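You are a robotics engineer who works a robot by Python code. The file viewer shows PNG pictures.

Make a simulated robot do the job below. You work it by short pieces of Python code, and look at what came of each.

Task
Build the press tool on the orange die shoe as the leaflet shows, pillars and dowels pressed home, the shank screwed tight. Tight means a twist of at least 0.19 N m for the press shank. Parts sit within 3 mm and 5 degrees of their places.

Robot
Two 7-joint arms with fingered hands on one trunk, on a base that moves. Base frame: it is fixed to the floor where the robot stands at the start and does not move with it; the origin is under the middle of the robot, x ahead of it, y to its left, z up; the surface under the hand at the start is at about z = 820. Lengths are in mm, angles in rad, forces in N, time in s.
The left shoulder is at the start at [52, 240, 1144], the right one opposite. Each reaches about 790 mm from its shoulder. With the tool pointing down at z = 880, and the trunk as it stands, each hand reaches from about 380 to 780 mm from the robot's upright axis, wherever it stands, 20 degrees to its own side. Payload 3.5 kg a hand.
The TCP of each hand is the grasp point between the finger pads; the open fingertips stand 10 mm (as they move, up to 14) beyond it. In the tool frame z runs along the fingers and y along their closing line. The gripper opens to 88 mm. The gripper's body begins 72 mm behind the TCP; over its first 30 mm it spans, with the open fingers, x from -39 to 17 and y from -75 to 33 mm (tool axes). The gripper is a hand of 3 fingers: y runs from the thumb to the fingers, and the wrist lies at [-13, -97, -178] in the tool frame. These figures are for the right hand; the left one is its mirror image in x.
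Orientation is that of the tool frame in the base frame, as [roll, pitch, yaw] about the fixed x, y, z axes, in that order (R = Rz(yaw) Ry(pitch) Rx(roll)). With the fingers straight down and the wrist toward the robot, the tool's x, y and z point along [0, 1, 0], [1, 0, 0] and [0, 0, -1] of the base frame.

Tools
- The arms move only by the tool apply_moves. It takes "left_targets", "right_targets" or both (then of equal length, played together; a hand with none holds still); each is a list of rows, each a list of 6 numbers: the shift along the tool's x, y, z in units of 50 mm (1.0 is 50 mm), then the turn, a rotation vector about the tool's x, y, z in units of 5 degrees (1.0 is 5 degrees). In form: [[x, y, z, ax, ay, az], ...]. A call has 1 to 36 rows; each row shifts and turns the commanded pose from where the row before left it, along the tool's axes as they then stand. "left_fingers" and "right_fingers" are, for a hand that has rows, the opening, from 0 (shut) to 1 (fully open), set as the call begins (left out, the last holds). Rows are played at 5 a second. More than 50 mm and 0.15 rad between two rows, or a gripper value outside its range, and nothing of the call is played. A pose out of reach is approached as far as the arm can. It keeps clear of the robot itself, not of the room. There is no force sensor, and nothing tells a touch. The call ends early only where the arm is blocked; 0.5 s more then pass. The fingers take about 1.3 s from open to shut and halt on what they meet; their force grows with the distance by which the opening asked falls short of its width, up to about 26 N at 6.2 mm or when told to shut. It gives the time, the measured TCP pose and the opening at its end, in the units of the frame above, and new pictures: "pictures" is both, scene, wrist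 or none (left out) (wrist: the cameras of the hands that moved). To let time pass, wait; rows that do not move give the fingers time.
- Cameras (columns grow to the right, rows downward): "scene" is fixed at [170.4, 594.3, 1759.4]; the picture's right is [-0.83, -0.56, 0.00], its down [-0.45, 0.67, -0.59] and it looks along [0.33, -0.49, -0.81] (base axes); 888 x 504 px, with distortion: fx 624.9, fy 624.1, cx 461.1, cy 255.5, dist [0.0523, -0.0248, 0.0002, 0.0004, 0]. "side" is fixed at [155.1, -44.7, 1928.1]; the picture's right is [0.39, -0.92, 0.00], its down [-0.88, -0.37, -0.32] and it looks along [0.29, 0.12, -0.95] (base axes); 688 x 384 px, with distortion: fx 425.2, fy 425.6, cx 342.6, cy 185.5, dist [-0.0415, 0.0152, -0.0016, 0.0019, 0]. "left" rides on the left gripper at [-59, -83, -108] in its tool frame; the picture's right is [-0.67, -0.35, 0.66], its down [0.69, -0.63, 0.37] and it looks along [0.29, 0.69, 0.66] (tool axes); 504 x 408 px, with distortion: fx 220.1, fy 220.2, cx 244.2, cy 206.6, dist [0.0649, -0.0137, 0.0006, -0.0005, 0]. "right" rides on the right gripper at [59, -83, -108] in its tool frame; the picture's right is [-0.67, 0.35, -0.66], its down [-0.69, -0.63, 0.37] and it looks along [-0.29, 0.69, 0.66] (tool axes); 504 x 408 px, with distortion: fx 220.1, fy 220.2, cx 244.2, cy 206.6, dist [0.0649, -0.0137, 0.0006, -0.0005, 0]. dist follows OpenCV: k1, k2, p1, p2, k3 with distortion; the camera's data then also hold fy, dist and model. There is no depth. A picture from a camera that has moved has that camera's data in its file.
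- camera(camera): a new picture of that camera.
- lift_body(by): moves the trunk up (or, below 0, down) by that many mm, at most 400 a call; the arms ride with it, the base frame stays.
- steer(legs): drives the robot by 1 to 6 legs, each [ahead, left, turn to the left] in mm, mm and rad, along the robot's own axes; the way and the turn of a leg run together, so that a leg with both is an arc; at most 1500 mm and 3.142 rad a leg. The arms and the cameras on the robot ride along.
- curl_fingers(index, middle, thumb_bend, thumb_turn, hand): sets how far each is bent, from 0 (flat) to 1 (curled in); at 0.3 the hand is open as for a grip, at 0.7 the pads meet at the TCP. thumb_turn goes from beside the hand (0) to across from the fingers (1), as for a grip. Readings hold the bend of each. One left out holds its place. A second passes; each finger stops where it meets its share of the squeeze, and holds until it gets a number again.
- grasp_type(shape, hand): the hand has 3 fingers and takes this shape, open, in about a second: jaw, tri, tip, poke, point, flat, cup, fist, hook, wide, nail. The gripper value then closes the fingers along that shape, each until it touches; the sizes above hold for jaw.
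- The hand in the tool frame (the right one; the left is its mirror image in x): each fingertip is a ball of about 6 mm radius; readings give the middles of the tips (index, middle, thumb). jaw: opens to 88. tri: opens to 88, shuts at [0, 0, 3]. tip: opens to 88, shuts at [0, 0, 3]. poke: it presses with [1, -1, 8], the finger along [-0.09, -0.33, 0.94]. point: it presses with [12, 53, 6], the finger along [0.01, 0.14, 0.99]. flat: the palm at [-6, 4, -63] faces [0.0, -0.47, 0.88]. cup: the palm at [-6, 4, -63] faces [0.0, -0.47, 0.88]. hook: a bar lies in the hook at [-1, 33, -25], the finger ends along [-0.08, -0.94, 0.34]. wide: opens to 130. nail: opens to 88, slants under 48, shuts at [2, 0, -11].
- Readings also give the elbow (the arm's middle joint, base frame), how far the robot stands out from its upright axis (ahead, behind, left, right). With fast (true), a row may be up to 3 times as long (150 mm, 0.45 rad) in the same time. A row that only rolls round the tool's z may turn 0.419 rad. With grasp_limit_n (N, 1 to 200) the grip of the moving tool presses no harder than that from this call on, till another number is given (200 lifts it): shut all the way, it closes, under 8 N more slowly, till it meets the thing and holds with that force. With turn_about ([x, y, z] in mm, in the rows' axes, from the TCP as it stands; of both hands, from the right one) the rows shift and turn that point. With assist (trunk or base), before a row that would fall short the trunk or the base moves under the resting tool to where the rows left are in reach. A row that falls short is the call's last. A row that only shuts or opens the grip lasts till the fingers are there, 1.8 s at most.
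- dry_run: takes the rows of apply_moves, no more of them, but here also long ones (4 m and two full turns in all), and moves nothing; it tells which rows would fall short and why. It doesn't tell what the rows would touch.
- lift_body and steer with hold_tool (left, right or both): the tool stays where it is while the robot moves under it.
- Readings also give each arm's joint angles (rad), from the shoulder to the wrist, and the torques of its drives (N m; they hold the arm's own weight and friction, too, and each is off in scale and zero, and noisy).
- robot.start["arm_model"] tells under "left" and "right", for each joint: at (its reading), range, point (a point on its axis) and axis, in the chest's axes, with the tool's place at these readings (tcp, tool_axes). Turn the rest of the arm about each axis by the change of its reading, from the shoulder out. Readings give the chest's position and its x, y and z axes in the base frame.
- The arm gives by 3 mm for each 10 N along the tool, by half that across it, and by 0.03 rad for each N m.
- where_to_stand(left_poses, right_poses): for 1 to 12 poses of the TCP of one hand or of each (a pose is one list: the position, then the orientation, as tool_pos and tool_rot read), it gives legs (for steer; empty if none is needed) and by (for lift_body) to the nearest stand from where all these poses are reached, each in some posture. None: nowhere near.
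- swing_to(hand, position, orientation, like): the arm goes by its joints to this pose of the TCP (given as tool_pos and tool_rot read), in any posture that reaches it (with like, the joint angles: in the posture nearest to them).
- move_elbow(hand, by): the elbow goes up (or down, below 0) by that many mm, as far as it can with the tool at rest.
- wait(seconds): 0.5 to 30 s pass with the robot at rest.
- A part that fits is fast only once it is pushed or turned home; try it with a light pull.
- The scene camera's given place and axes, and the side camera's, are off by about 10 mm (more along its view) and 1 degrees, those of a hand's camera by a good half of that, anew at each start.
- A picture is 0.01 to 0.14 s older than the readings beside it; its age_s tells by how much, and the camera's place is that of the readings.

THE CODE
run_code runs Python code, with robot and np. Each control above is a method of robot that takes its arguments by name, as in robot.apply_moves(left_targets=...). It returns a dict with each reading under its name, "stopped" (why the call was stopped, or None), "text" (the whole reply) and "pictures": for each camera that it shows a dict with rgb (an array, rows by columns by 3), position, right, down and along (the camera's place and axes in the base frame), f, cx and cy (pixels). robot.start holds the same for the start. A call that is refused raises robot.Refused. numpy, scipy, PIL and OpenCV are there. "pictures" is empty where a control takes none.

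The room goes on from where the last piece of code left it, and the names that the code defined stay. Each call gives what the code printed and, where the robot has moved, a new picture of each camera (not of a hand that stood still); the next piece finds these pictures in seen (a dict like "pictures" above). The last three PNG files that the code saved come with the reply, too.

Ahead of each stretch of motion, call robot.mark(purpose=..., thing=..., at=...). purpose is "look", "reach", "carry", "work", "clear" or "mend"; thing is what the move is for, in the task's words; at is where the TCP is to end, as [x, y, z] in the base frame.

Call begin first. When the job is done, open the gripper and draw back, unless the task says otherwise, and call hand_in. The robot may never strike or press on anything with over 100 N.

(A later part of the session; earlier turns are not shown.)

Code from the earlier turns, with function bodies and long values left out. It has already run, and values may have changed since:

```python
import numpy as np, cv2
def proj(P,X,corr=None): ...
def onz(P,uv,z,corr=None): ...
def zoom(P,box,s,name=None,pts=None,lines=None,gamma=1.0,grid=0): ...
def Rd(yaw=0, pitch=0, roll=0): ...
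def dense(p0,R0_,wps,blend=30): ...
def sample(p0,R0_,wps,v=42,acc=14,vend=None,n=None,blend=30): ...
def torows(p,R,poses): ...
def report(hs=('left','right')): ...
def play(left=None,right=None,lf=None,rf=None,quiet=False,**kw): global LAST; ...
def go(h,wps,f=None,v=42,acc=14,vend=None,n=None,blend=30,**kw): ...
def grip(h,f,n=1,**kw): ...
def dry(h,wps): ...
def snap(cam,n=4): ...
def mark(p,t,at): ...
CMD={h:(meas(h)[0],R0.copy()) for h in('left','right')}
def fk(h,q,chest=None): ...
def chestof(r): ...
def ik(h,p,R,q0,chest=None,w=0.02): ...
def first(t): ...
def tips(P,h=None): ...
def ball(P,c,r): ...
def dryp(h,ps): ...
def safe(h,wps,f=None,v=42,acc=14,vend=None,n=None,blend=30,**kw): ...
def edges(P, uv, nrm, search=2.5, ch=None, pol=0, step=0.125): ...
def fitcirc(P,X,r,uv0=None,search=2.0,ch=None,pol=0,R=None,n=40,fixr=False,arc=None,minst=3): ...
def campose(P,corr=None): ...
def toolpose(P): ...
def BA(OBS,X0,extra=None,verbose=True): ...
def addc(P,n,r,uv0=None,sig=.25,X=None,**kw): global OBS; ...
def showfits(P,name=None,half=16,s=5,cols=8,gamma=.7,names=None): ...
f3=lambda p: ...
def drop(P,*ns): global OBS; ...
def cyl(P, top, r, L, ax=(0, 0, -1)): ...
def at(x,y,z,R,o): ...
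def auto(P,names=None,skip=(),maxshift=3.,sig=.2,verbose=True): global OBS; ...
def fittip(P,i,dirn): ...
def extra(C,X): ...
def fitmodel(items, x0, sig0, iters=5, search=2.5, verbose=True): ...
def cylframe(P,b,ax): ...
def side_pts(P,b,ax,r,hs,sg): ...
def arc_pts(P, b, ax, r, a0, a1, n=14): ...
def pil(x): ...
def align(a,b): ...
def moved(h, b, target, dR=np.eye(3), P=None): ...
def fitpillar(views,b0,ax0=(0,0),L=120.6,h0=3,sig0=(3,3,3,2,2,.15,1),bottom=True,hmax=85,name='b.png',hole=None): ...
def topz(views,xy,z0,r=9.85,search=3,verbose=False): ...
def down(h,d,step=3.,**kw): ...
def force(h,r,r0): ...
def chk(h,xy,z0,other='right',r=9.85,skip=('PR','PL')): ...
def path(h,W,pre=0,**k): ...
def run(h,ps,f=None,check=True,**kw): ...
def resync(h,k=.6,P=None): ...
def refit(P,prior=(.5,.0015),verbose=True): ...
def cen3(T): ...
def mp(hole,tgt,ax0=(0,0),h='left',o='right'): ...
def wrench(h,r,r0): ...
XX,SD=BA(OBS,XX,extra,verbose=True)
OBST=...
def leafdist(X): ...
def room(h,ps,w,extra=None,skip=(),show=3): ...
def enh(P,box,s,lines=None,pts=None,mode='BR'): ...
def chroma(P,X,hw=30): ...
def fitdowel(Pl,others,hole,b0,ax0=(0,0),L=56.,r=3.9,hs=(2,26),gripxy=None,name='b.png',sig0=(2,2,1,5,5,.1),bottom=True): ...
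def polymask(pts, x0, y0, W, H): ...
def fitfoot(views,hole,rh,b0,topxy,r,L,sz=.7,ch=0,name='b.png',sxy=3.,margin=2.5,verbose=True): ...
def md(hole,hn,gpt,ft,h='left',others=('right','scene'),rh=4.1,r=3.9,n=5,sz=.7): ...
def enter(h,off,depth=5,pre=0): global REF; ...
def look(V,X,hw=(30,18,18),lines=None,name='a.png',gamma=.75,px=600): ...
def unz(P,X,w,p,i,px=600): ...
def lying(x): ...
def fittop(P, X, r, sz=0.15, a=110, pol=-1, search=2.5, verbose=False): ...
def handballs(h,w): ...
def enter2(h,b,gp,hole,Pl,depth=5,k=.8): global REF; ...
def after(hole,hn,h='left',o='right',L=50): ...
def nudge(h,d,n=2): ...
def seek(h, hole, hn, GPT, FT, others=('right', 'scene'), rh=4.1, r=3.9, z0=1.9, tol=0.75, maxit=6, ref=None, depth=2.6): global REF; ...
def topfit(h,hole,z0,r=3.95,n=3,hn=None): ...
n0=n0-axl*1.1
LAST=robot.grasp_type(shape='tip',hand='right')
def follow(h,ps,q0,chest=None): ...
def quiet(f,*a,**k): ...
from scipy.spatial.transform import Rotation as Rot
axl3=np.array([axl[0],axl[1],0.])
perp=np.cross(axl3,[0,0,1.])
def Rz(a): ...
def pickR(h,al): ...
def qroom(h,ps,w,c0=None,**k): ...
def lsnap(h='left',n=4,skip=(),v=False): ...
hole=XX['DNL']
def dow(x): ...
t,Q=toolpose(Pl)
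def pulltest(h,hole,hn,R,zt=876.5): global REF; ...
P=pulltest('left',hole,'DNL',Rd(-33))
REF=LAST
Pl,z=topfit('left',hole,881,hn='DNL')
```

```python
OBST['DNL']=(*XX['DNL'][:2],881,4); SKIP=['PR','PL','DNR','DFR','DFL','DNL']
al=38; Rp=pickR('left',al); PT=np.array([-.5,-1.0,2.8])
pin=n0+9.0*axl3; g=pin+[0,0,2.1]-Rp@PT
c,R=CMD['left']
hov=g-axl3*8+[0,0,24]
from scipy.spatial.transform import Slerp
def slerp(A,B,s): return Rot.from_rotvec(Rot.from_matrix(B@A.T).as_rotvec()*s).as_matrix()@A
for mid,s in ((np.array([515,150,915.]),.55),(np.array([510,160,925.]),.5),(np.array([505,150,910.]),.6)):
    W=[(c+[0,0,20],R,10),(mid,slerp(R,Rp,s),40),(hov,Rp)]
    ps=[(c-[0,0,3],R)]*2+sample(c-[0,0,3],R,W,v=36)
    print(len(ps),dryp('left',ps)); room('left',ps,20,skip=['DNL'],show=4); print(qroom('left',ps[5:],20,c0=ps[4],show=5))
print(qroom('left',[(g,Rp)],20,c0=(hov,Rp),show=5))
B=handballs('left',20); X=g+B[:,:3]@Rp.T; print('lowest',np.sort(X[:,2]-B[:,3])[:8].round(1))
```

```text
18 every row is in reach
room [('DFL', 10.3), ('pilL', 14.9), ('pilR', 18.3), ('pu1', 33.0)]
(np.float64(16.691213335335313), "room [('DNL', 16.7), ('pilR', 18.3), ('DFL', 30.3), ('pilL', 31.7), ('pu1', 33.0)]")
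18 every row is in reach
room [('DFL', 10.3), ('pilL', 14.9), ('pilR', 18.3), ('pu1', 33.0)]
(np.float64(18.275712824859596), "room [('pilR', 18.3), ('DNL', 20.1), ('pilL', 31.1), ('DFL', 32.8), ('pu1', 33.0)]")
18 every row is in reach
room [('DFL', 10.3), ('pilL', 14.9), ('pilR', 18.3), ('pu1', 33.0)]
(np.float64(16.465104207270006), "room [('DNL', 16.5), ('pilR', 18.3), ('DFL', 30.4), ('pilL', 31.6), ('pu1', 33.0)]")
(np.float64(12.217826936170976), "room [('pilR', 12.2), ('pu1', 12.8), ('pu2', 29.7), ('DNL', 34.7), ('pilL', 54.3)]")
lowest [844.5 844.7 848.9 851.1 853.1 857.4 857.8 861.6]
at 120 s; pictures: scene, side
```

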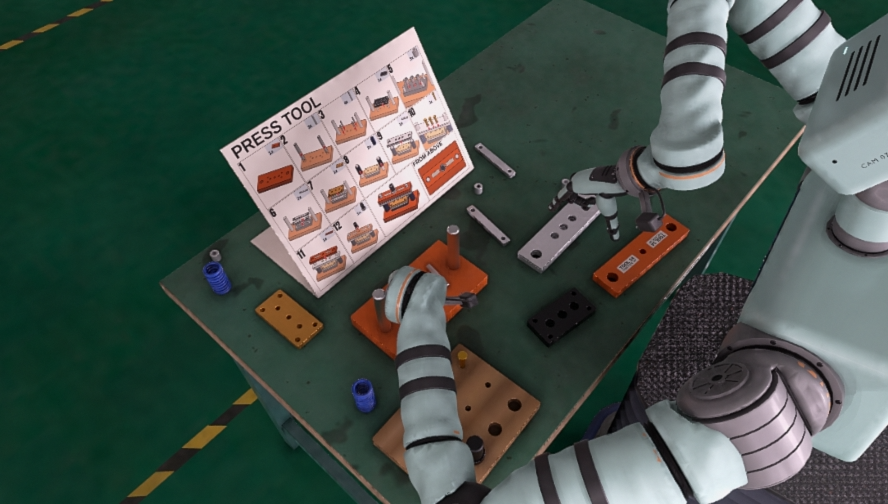

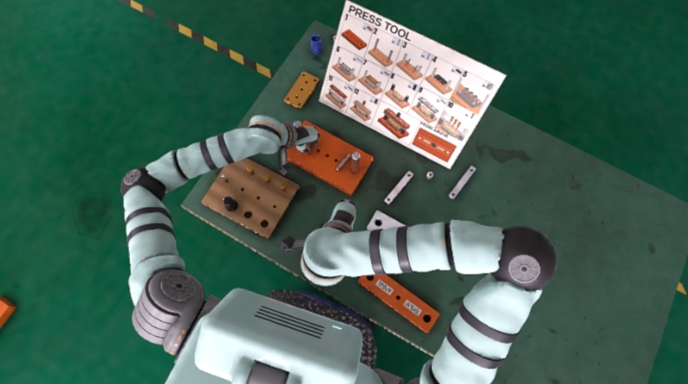

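```python
al=36; Rp=pickR('left',al); g=pin+[0,0,2.1]-Rp@PT; hov=g-axl3*6+[0,0,20]
W=[(c+[0,0,20],R,10),(np.array([510,160,925.]),slerp(R,Rp,.5),40),(hov,Rp)]
ps=[(c-[0,0,3],R)]*2+sample(c-[0,0,3],R,W,v=36)
room('left',ps,20,skip=['DNL'],show=4)
mark('mend','fallen dowel',hov)
r=run('left',ps,.22)
Pl=lsnap(v=True); Pr=lsnap('right'); Ps=snap('scene'); t,Q=toolpose(Pl); REF=LAST
look([Pl,Pr,Ps],pin+axl3*18,hw=(50,22,26),lines=lambda P:cyl(P,n0,3.9,56,axl3))
```

```text
room [('DFL', 10.3), ('pilL', 14.9), ('pilR', 16.7), ('pu1', 33.7)]
left t 123.9 pos [524.  104.7 873.7] meas-cmd [ 0.2 -0.8  0.6] rot err deg [-0.17  0.01 -0.03] w 19.1 tips [[0.3, 16.3, 3.3], [7.6, -4.5, -39.8], [0.0, -17.4, 3.8]]
   q [0.822, 0.88, -0.735, 1.808, 1.679, -1.007, -1.018] tau [11.15, 4.94, 5.79, 2.43, 0.16, 0.52, 0.08] elb [255.5, 429.2, 1007.7] chest [15.4, 0.8, 1148.6]
left 165 ['hL', 'hR', 'SL', 'SM', 'SR', 'h1', 'h2']
refit left 165 7 [ 0.19 -0.35  0.24] [-0.12  0.01 -0.09] rms px 0.25
at 124 s; pictures: scene, left, side, a.png
```

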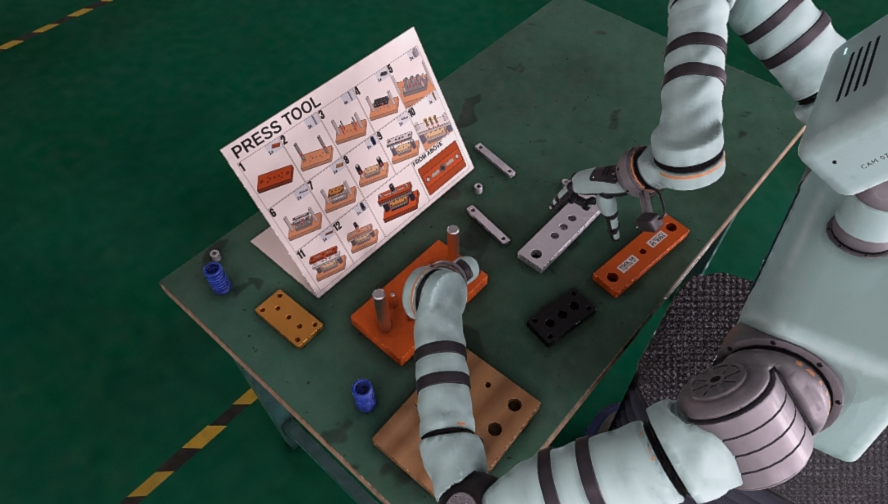

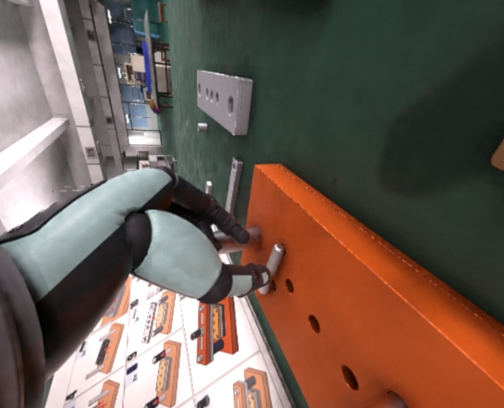

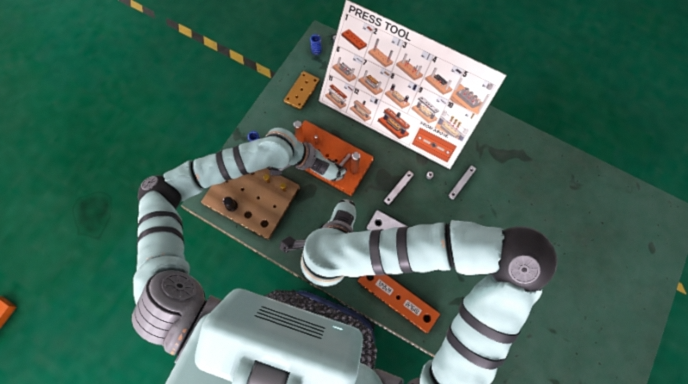

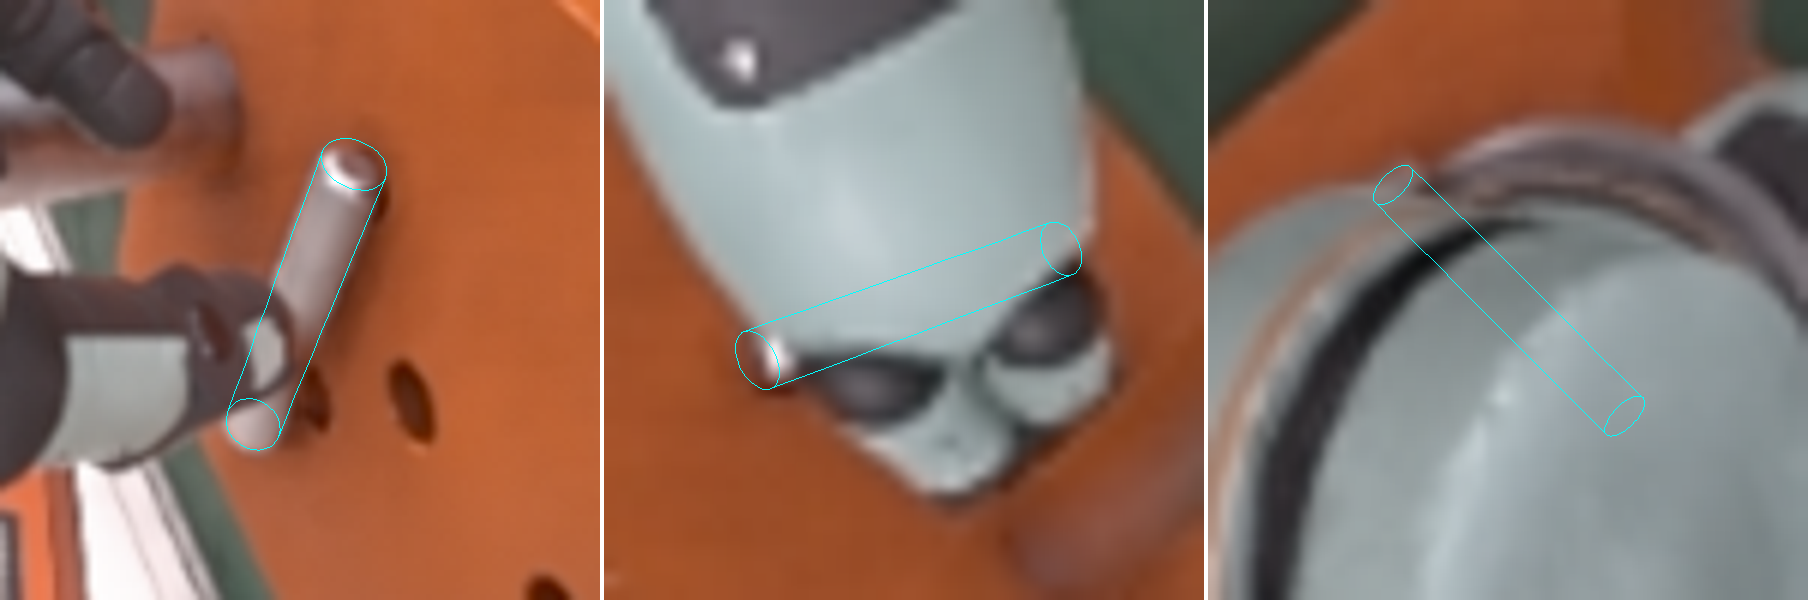

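```python
PT=np.array([0,-.6,3.3]); c,R=CMD['left']
g=pin+[0,0,2.0]-Rp@PT-.4*(t-c)
mark('mend','fallen dowel',g)
ps=path('left',[(g+[0,0,6],Rp,3),(g,Rp)],v=7)
run('left',ps); print(force('left',LAST,REF))
Pl=lsnap(v=True); t,Q=toolpose(Pl); T=t+np.array(LAST['left_fingertips'])@Q.T
for k in (0,2): d=T[k]-n0; print('tip',k,'along %.1f side %.1f height %.1f'%(d@axl3,d@perp,T[k][2]-844.5))
zoom(Pl,(200,205,310,315),9,name='a.png',lines=cyl(Pl,n0,3.9,56,axl3)+[ball(Pl,T[0],6),ball(Pl,T[2],6)],gamma=.8)
```

```text
left t 125.0 pos [528.9 102.9 855.9] meas-cmd [-0.2 -1.7  2.8] rot err deg [-0.17  0.01 -0.03] w 19.1 tips [[0.3, 16.3, 3.3], [7.6, -4.5, -39.8], [1.2, -17.4, 3.5]]
   q [0.803, 0.846, -0.744, 1.759, 1.663, -0.986, -1.072] tau [10.53, 4.32, 4.33, 1.86, 0.2, 0.3, 0.1] elb [256.4, 422.9, 995.9] chest [15.1, 0.9, 1148.7]
[-0.5  1.5  3.4]
left 168 ['hL', 'SM', 'SR', 'h1']
refit left 168 4 [ 1.31  0.03 -0.07] [-0.05  0.01 -0.1 ] rms px 0.56
tip 0 along 8.5 side 17.6 height 7.2
tip 2 along 9.3 side -16.1 height 7.5
at 125 s; pictures: scene, left, side, a.png
```

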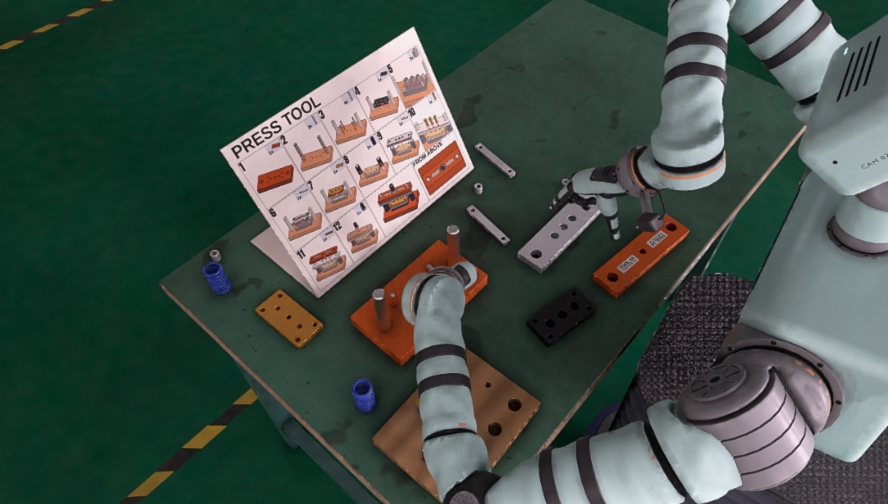

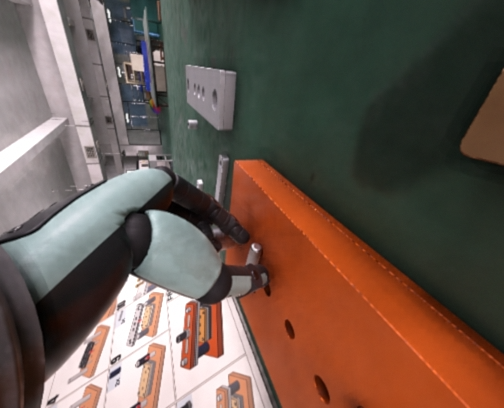

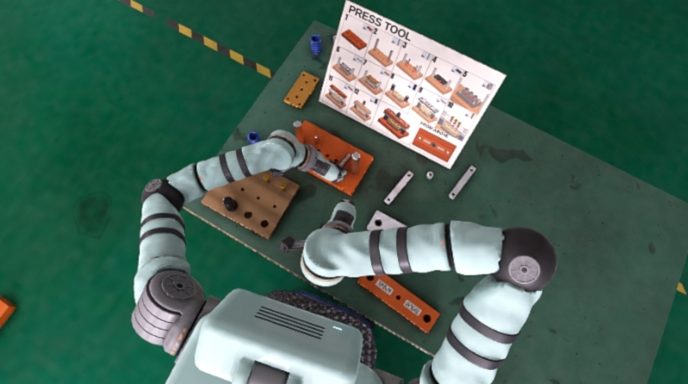

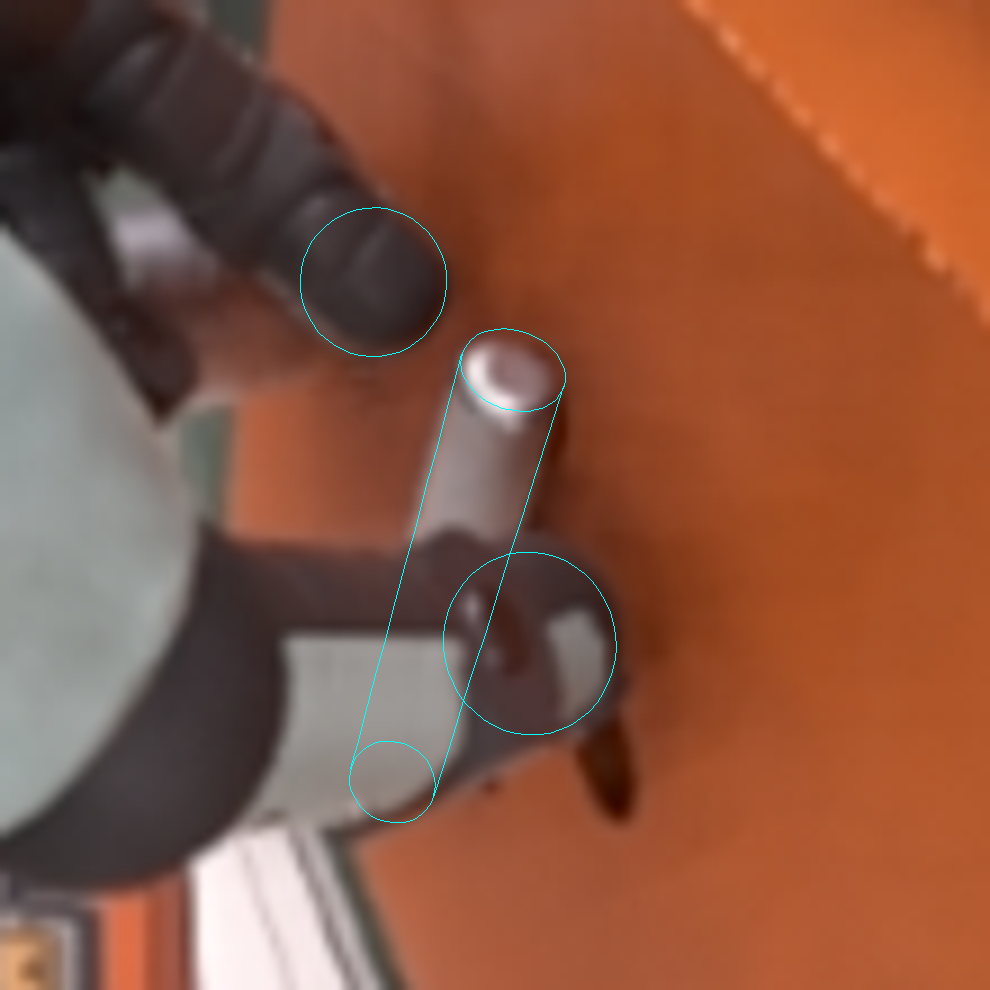

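```python
grip('left',0,7,grasp_limit_n=5); print(force('left',LAST,REF))
Pl=lsnap(v=True); t,Q=toolpose(Pl); T=t+np.array(LAST['left_fingertips'])@Q.T
for k in (0,2): d=T[k]-n0; print('tip',k,'along %.1f side %.1f height %.1f'%(d@axl3,d@perp,T[k][2]-844.5))
zoom(Pl,(200,205,310,315),9,name='a.png',lines=cyl(Pl,n0,3.9,56,axl3)+[ball(Pl,T[0],6),ball(Pl,T[2],6)],gamma=.8)
```

```text
left t 126.8 pos [527.5 103.  854.9] meas-cmd [-1.6 -1.6  1.8] rot err deg [-0.34 -0.06 -0.07] w 0.6 tips [[-1.0, 7.4, 3.9], [7.0, -2.9, -46.3], [-0.3, -6.0, 2.0]]
   q [0.801, 0.845, -0.744, 1.759, 1.665, -0.983, -1.073] tau [9.31, 5.64, 3.9, 0.93, -0.09, -0.34, 0.08] elb [253.8, 423.1, 998.9] chest [13.8, 0.5, 1148.1]
[ 0.4 -1.9  4.7]
left 169 ['hL', 'h1']
refit left 169 2 [-0.73  0.04 -0.02] [-0.02 -0.06 -0.03] rms px 0.85
tip 0 along 6.4 side 7.4 height 7.0
tip 2 along 5.9 side -6.0 height 8.9
at 127 s; pictures: scene, left, side, a.png
```

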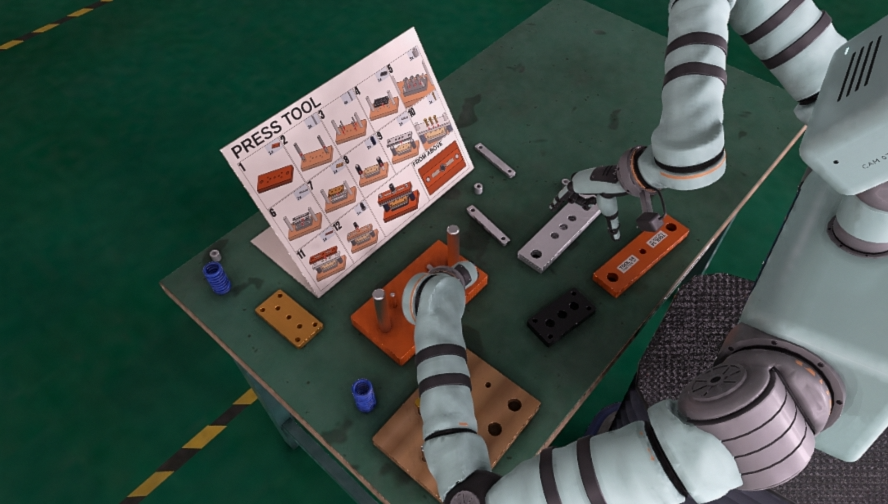

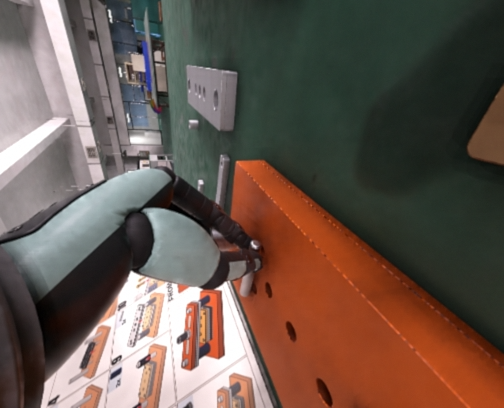

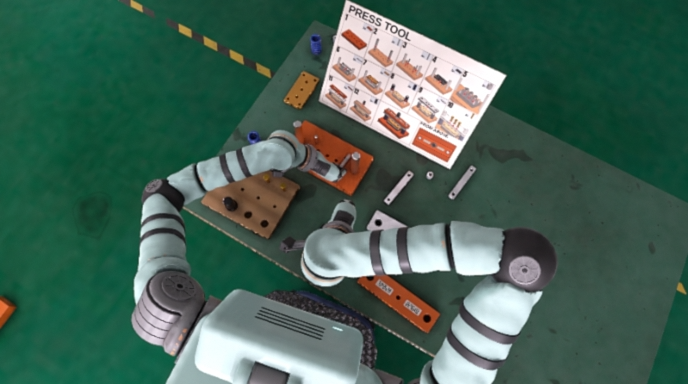

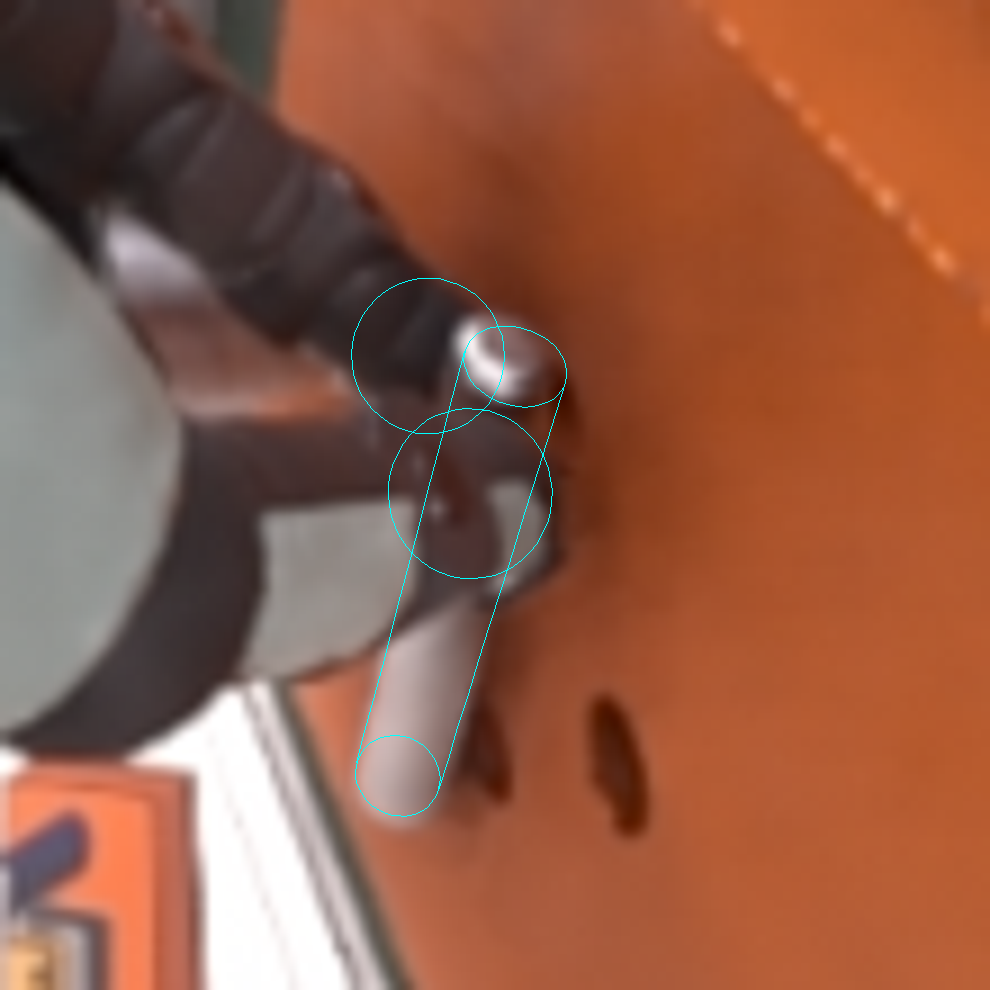

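```python
mark('mend','fallen dowel',CMD['left'][0]+[0,0,5])
down('left',-5,step=1.3); print(force('left',LAST,REF))
def lyingview():
    Pl=snap('left',4); auto(Pl,names=['SM','SR','SL','DFR','DNR'],verbose=False); refit(Pl); t,Q=toolpose(Pl); T=t+np.array(LAST['left_fingertips'])@Q.T
    for k in (0,2): d=T[k]-n0; print('tip',k,'along %.1f side %.1f height %.1f'%(d@axl3,d@perp,T[k][2]-844.5))
    zoom(Pl,(200,205,310,315),9,name='a.png',lines=cyl(Pl,n0,3.9,56,axl3)+[ball(Pl,T[0],6),ball(Pl,T[2],7)],gamma=.8); return Pl
Pl=lyingview()
```

```text
left t 128.1 pos [528.3 105.1 859.5] meas-cmd [-0.8  0.5  1.4] rot err deg [-0.23 -0.03 -0.  ] w 0.0 tips [[-0.7, 5.0, 3.0], [7.2, -2.7, -45.2], [0.2, -3.8, 1.1]]
   q [0.81, 0.853, -0.742, 1.765, 1.672, -0.991, -1.065] tau [10.8, 5.38, 4.66, 1.96, 0.18, 0.13, 0.1] elb [253.4, 427.3, 999.5] chest [14.2, 0.9, 1148.1]
[ 1.  -1.   1.5]
refit left 170 3 [-0.29 -0.5   0.06] [ 0.03 -0.03 -0.01] rms px 0.08
tip 0 along 6.9 side 5.2 height 11.5
tip 2 along 6.5 side -3.6 height 13.5
at 128 s; pictures: scene, left, side, a.png
```

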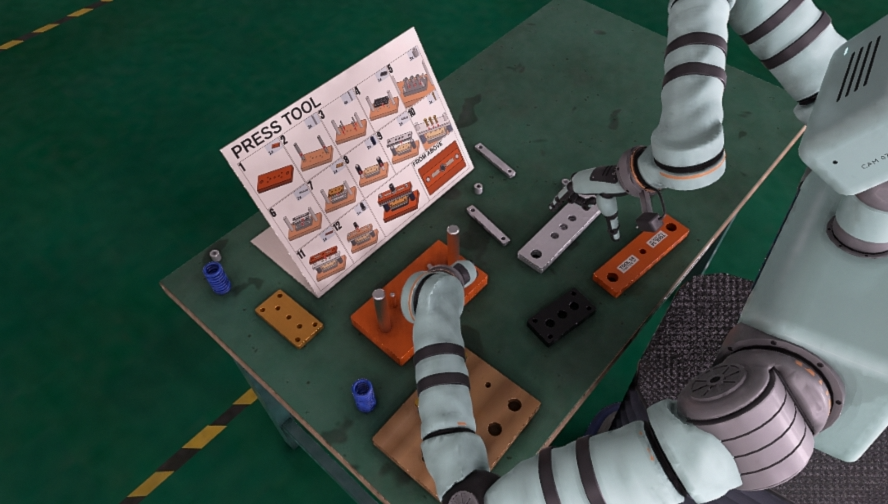

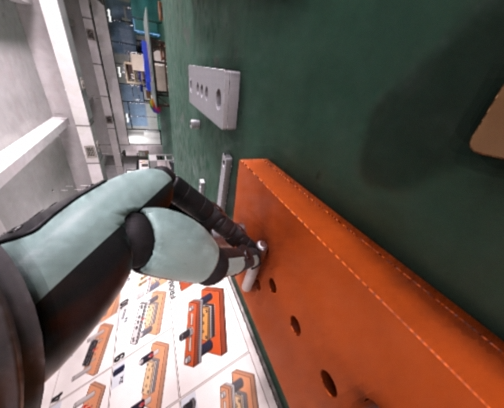

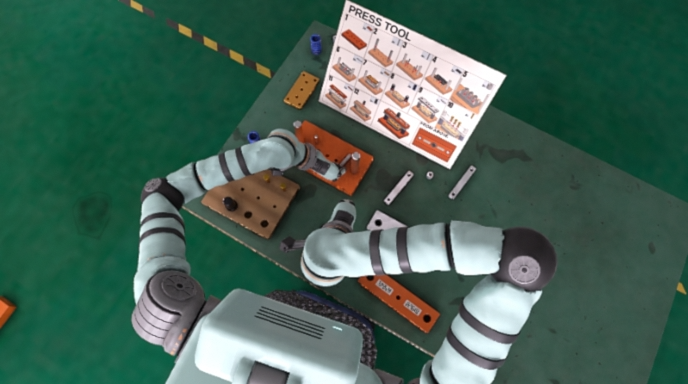

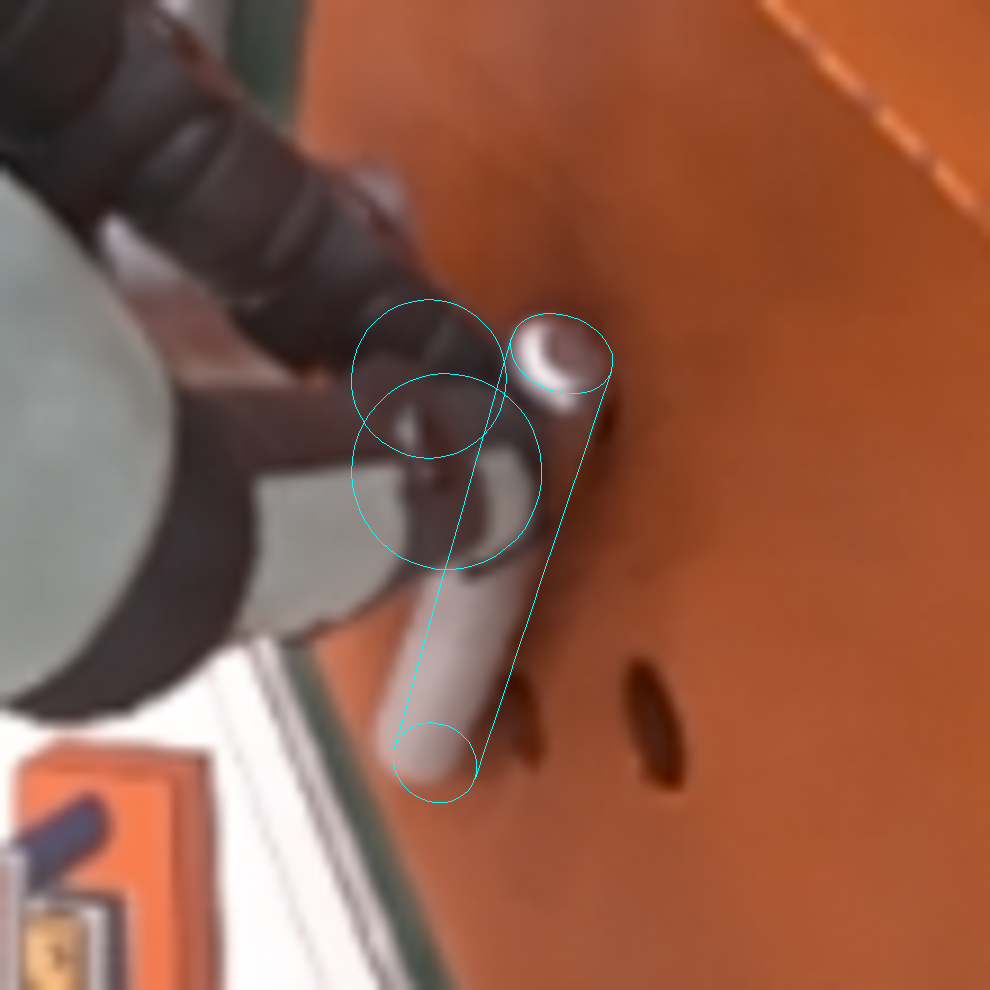

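```python
def lying(x): a=np.radians(x[2]); return np.array([x[0],x[1],848.4]),np.array([np.cos(a),np.sin(a),0])
def fitlying(Pl,x0,hs,name='a.png'):
    it=[(Pl,lambda P,x,sg=sg:side_pts(P,*lying(x),3.9,hs,sg),dict(minst=3,search=3.5)) for sg in(1,-1)]
    it.append((Pl,lambda P,x:arc_pts(P,lying(x)[0]+lying(x)[1]*.8,lying(x)[1],3.9,-100,100),dict(minst=6,search=2.5,pol=-1)))
    x,E=fitmodel(it,x0,[2,2,4]); b,a=lying(x); u=proj(Pl,b+a*28).round()
    zoom(Pl,(u[0]-55,u[1]-55,u[0]+55,u[1]+55),9,name=name,lines=cyl(Pl,b,3.9,56,a),pts=np.concatenate([e for p,e in E]),gamma=.8); return b,a
n0,axl3=fitlying(Pl,[522.3,107,-19],np.arange(32,54,1.5)); perp=np.cross(axl3,[0,0,1.])
v_=np.array([.990,-.140,0]); print('end to edge',(n0-XX['cNR'])@v_)
c,R=CMD['left']; t,Q=toolpose(Pl)
for s in (17,19,21,23):
    g=n0+axl3*s+[0,0,5.]-R@PT; print(s,qroom('left',[(g,R),(g-axl3*54,R)],4,c0=(g+[0,0,4],R),show=4))
g=n0-axl3*(54-9)-R@PT; print(qroom('left',[(g,R)],16,c0=(g+[0,0,4],R),show=4))
```

```text
fit [521.57 108.57 -21.05] sd [0.21 0.24 0.3 ]
    left 15 / 15 med -0.30 mad 0.33
    left 15 / 15 med -0.23 mad 0.23
    left 13 / 14 med 0.11 mad 0.31
end to edge 34.074501121937764
17 (np.float64(8.034148309782356), "room [('pilR', 8.0), ('pu1', 15.4), ('pu2', 28.3), ('DNL', 38.7)]")
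19 (np.float64(6.1673399285885075), "room [('pilR', 6.2), ('pu1', 15.3), ('pu2', 28.6), ('DNL', 38.8)]")
21 (np.float64(4.322624709216296), "room [('pilR', 4.3), ('pu1', 15.3), ('pu2', 28.3), ('DNL', 38.9)]")
23 (np.float64(2.505688725840983), "room [('pilR', 2.5), ('pu1', 15.3), ('pu2', 28.1), ('DNL', 39.2)]")
(np.float64(20.0175321024764), "room [('pu1', 20.0), ('pu2', 27.6), ('DNL', 62.0), ('pu3', 62.7)]")
at 128 s; pictures: a.png
```

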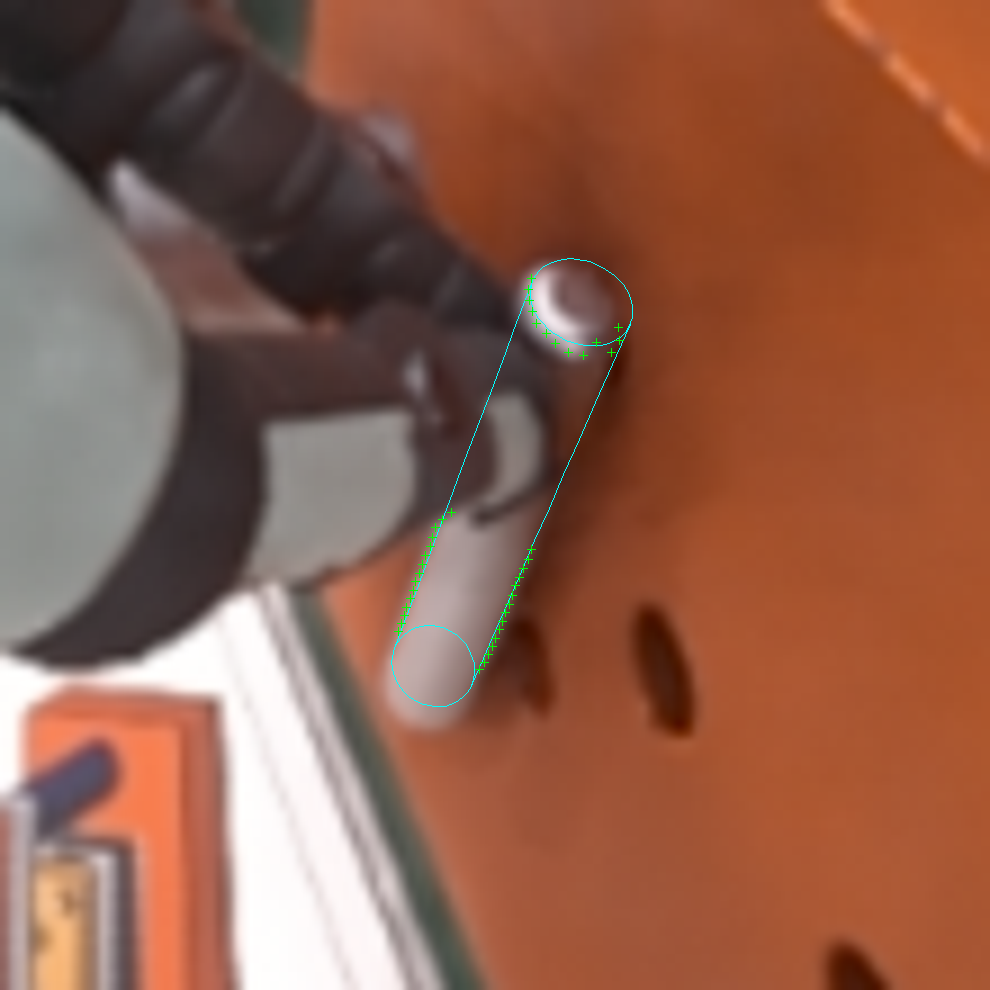

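```python
n0=np.array([522.2,107.5,848.4]); a=np.radians(-19.5); axl3=np.array([np.cos(a),np.sin(a),0]); perp=np.cross(axl3,[0,0,1.])
R2=Rz(-7)@R; s=22
g=n0+axl3*s+[0,0,4.6]-R2@PT-.4*(t-c); up=g+[0,0,8.5]
ps=[(c+[0,0,2],R),(c+[0,0,4],R),((c+[0,0,4]+up)/2,slerp(R,R2,.5)),(up,R2),(up-[0,0,3],R2),(g+[0,0,2],R2),(g,R2)]
room('left',ps,5,show=4); print(qroom('left',[(g-axl3*54,R2)],4,c0=(g,R2),show=4), c,g)
mark('mend','fallen dowel',g)
run('left',ps,.05); print(force('left',LAST,REF))
Pl=lyingview()
```

```text
room [('pilR', 5.3), ('pu1', 22.0), ('pilL', 32.5), ('DNL', 36.3)]
(np.float64(17.7963955958311), "room [('pu1', 17.8), ('pu2', 20.2), ('pilR', 22.5), ('DNL', 36.2)]") [529.11661317 104.5569131  858.09637131] [541.45215225 100.09398109 855.38732469]
left t 129.8 pos [541.4 100.8 857.2] meas-cmd [-0.1  0.7  1.8] rot err deg [-0.04 -0.15 -0.11] w 6.7 tips [[-1.4, 8.4, 3.0], [7.1, -3.4, -39.9], [-0.2, -8.3, 1.3]]
   q [0.855, 0.808, -0.738, 1.634, 1.857, -1.079, -1.279] tau [11.68, 5.5, 5.5, 2.45, 0.21, 0.43, 0.04] elb [269.7, 411.1, 1002.1] chest [15.9, 1.1, 1148.4]
[ 0.6 -0.8 -0.6]
refit left 171 4 [-0.07 -0.74  0.06] [ 0.05 -0.02 -0.  ] rms px 0.33
tip 0 along 19.1 side 8.8 height 8.8
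tip 2 along 20.2 side -7.9 height 10.9
at 130 s; pictures: scene, left, side, a.png
```

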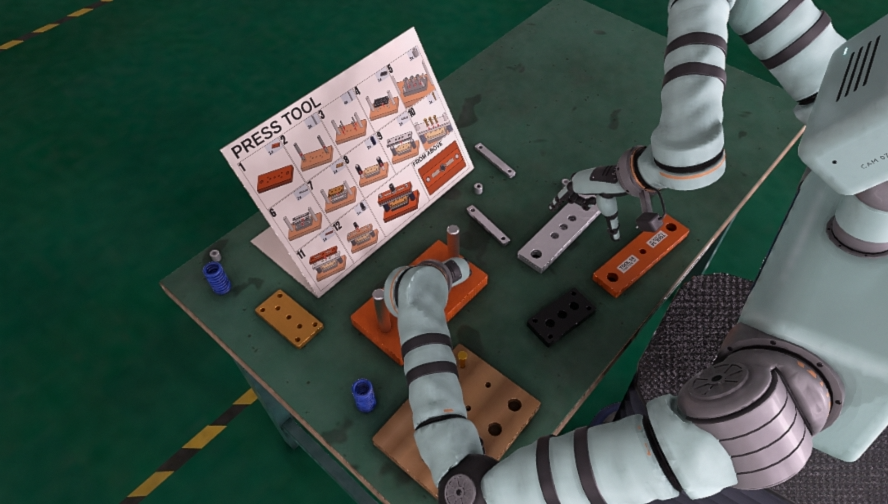

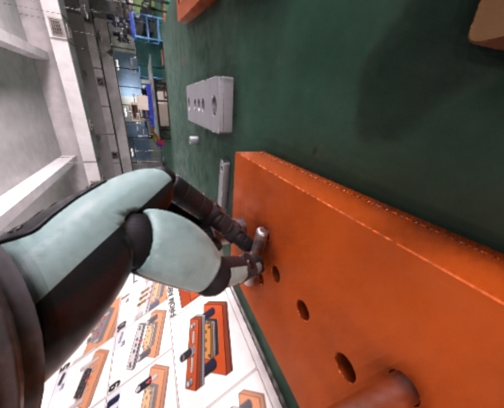

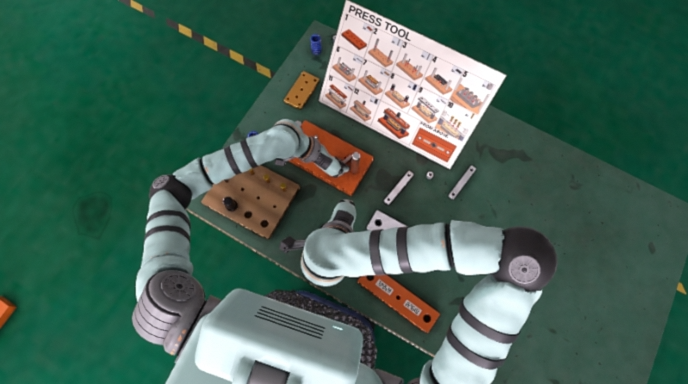

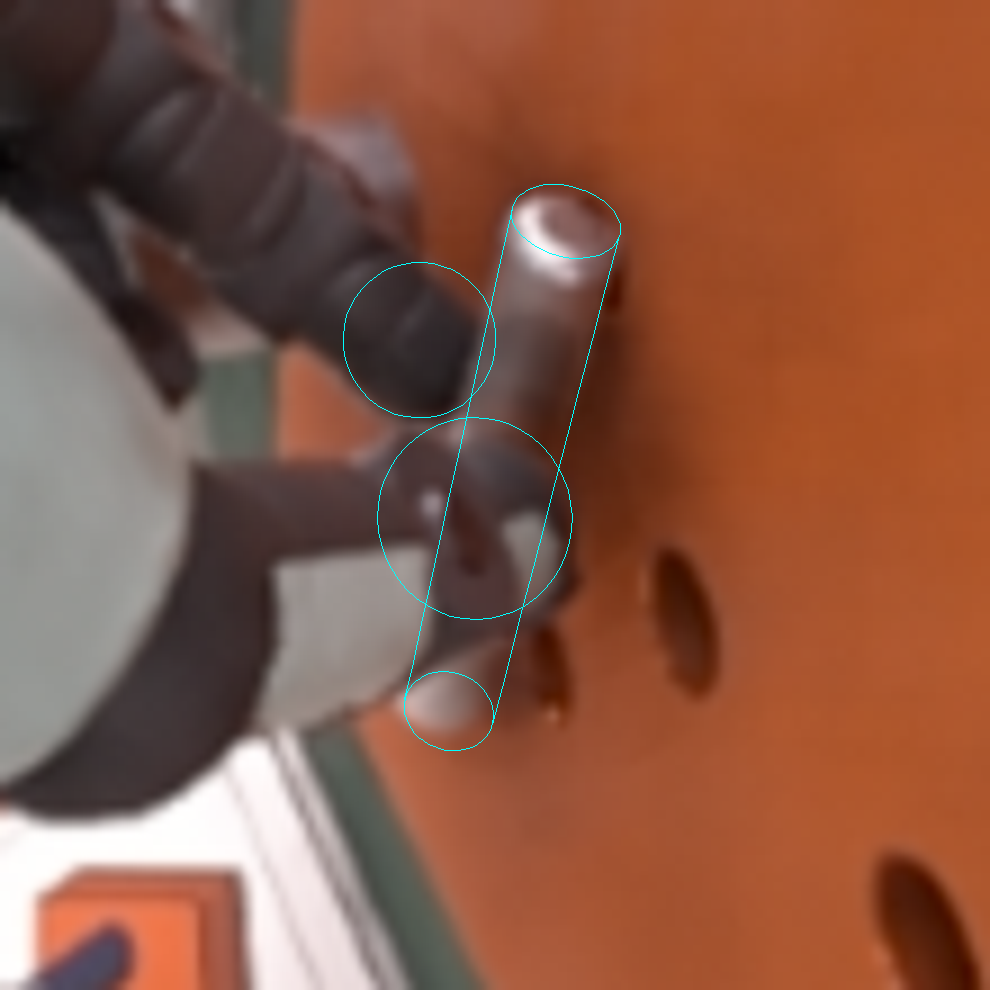

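```python
c,R2=CMD['left']; REF=LAST
play(left=[(c-[0,0,1],R2)]+[(c-[0,0,2],R2)]*5,lf=.005,grasp_limit_n=5); print(force('left',LAST,REF))
c=CMD['left'][0]; a=np.radians(-15); d=-np.array([np.cos(a),np.sin(a),0])
mark('mend','fallen dowel',c+d*46)
play(left=[(c+d*s,R2) for s in (2,6,12,19,26,33,39,43.5,46)]); print(force('left',LAST,REF))
Pl=lyingview()
```

```text
left t 131.1 pos [541.2  99.4 856.4] meas-cmd [-0.3 -0.7  3. ] rot err deg [-0.02 -0.22 -0.19] w 4.1 tips [[-1.3, 5.8, 3.0], [6.8, -3.4, -47.2], [1.1, -8.1, 2.2]]
   q [0.853, 0.806, -0.738, 1.634, 1.852, -1.075, -1.279] tau [10.32, 5.03, 3.89, 1.56, 0.13, -0.11, 0.15] elb [267.7, 412.2, 998.4] chest [15.7, 1.2, 1148.2]
[ 1.  -0.2  3.7]
left t 133.2 pos [497.3 111.3 856.2] meas-cmd [ 0.3 -0.7  2.8] rot err deg [-0.06 -0.33 -0.19] w 1.8 tips [[-1.3, 5.8, 3.0], [7.2, -1.1, -47.2], [1.4, -7.5, 2.0]]
   q [0.754, 0.904, -0.724, 1.831, 1.789, -1.028, -1.204] tau [8.5, 5.98, 3.78, 1.75, 0.25, -0.19, 0.12] elb [238.7, 438.2, 1000.0] chest [15.7, 1.2, 1148.2]
[ 2.1 -1.1  4. ]
refit left 172 4 [ 0.01 -0.41  0.02] [ 0.04  0.01 -0.  ] rms px 0.16
tip 0 along -25.6 side 10.3 height 8.0
tip 2 along -23.1 side -2.8 height 10.4
at 133 s; pictures: scene, left, side, a.png
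```

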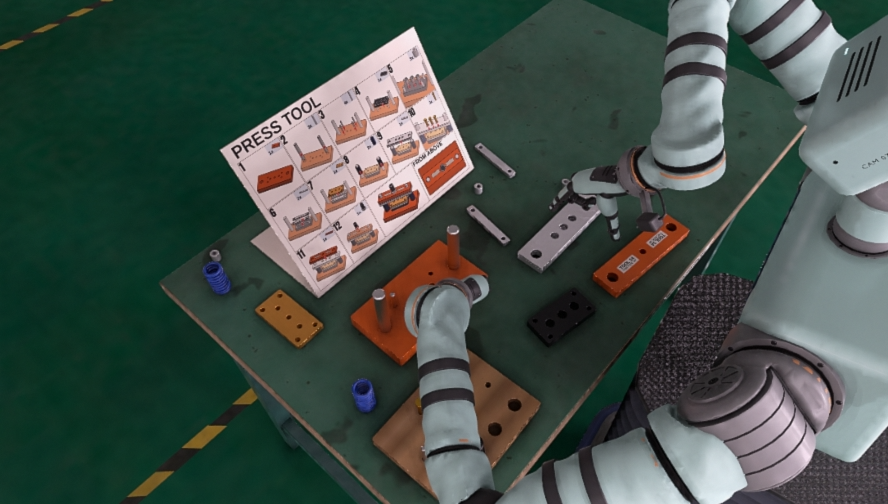

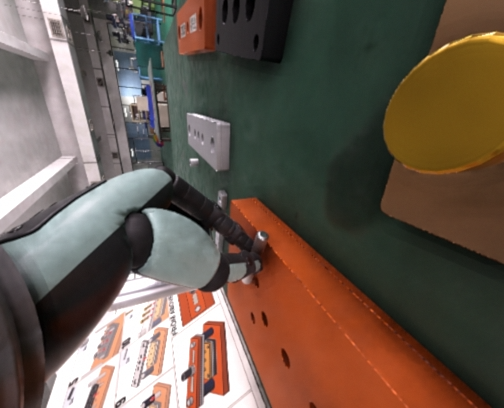

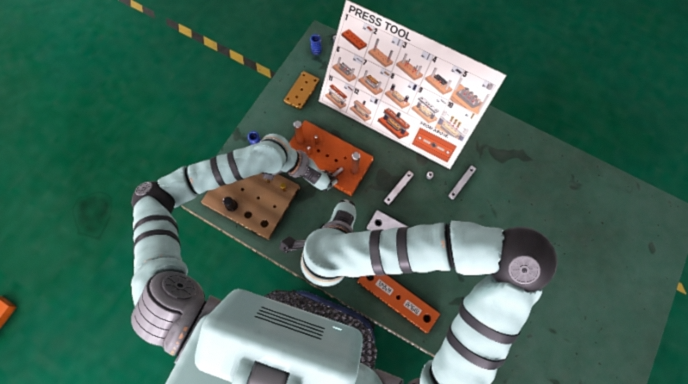

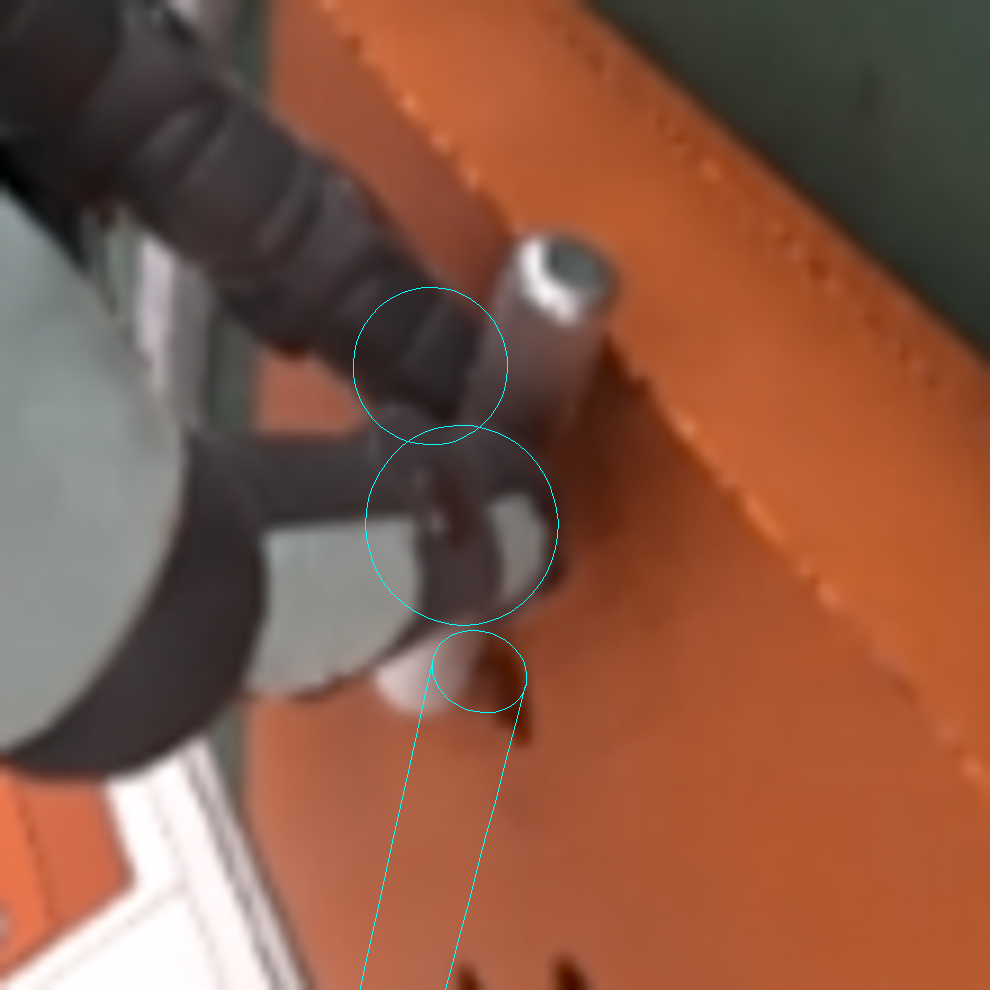

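```python
def px(u,v,box=(200,205),s=9): return np.array([box[0]+u/s-.5,box[1]+v/s-.5])
A=onz(Pl,px(568,268),848.4); B=onz(Pl,px(421,675),848.4); print(A,B,np.linalg.norm(B-A),np.degrees(np.arctan2(*(B-A)[[1,0]])))
E1=onz(Pl,px(410,100),844.2); E2=onz(Pl,px(830,598),844.2); print(E1,E2,(E1-XX['cNR'])@v_,(E2-XX['cNR'])@v_)
print('overhang',-(A-E1)@v_)
t,Q=toolpose(Pl); T=t+np.array(LAST['left_fingertips'])@Q.T; print('tips inside edge',(T[[0,2]]-E1)@v_)
```

```text
[481.03796675 120.78200275 848.4       ] [530.57632212  95.37696863 848.4       ] 55.67283369458428 -27.150367890122094
[481.95921651  81.88517757 844.2       ] [491.85254261 147.6798502  844.2       ] -1.4019693979374526 -0.8188307247625336
overhang 6.357592790425489
tips inside edge [ 9.13145758 14.16598443]
at 133 s; pictures: none, as the robot has not moved
```

```python
n0=A; axl3=(B-A)/np.linalg.norm(B-A); perp=np.cross(axl3,[0,0,1.]); c,R2=CMD['left']
mid=(T[0]+T[2])/2; print('grip at',(mid-n0)@axl3,(mid-n0)@perp)
c1=c+axl3*8.5
mark('mend','fallen dowel',c1-v_*13.5)
play(left=[(c+[0,0,1.5],R2),(c+[0,0,3.5],R2),(c+axl3*4+[0,0,3.5],R2),(c1+[0,0,2],R2),(c1+[0,0,.5],R2)],lf=.07,quiet=True)
play(left=[(c1,R2)]*5,lf=.005,quiet=True); print(force('left',LAST,REF),LAST['left_fingertips'])
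pv=c1+R2@PT
ps=[]
for s in (.1,.3,.55,.8,1):
    Rr=Rz(11*s)@R2; ps.append((pv-v_*13.5*s-Rr@PT,Rr))
room('left',ps,4); run('left',ps); print(force('left',LAST,REF))
Pl=lyingview()
```

```text
grip at 19.05015866284252 -0.02362416021343606
[-0.3  0.   6.2] [[-1.4, 7.2, 3.3], [8.0, -3.3, -47.0], [0.4, -7.7, 1.8]]
room [('pu1', 12.6), ('pu2', 25.4), ('pilR', 36.6)]
left t 137.5 pos [490.7 111.1 855.4] meas-cmd [-0.5  1.5  2. ] rot err deg [-0.19 -0.29 -0.21] w 3.7 tips [[-1.4, 7.2, 3.3], [8.1, -2.0, -48.1], [0.8, -7.4, 2.6]]
   q [0.705, 0.913, -0.731, 1.953, 1.475, -0.942, -0.867] tau [7.81, 5.56, 3.55, 1.82, 0.22, -0.12, 0.13] elb [226.1, 442.9, 990.7] chest [15.6, 1.3, 1148.1]
[1.  0.1 5.4]
refit left 173 4 [-0.12 -0.26  0.17] [ 0.01 -0.    0.01] rms px 0.15
tip 0 along 15.5 side 11.8 height 7.1
tip 2 along 13.0 side -2.6 height 8.9
at 137 s; pictures: scene, left, side, a.png
```

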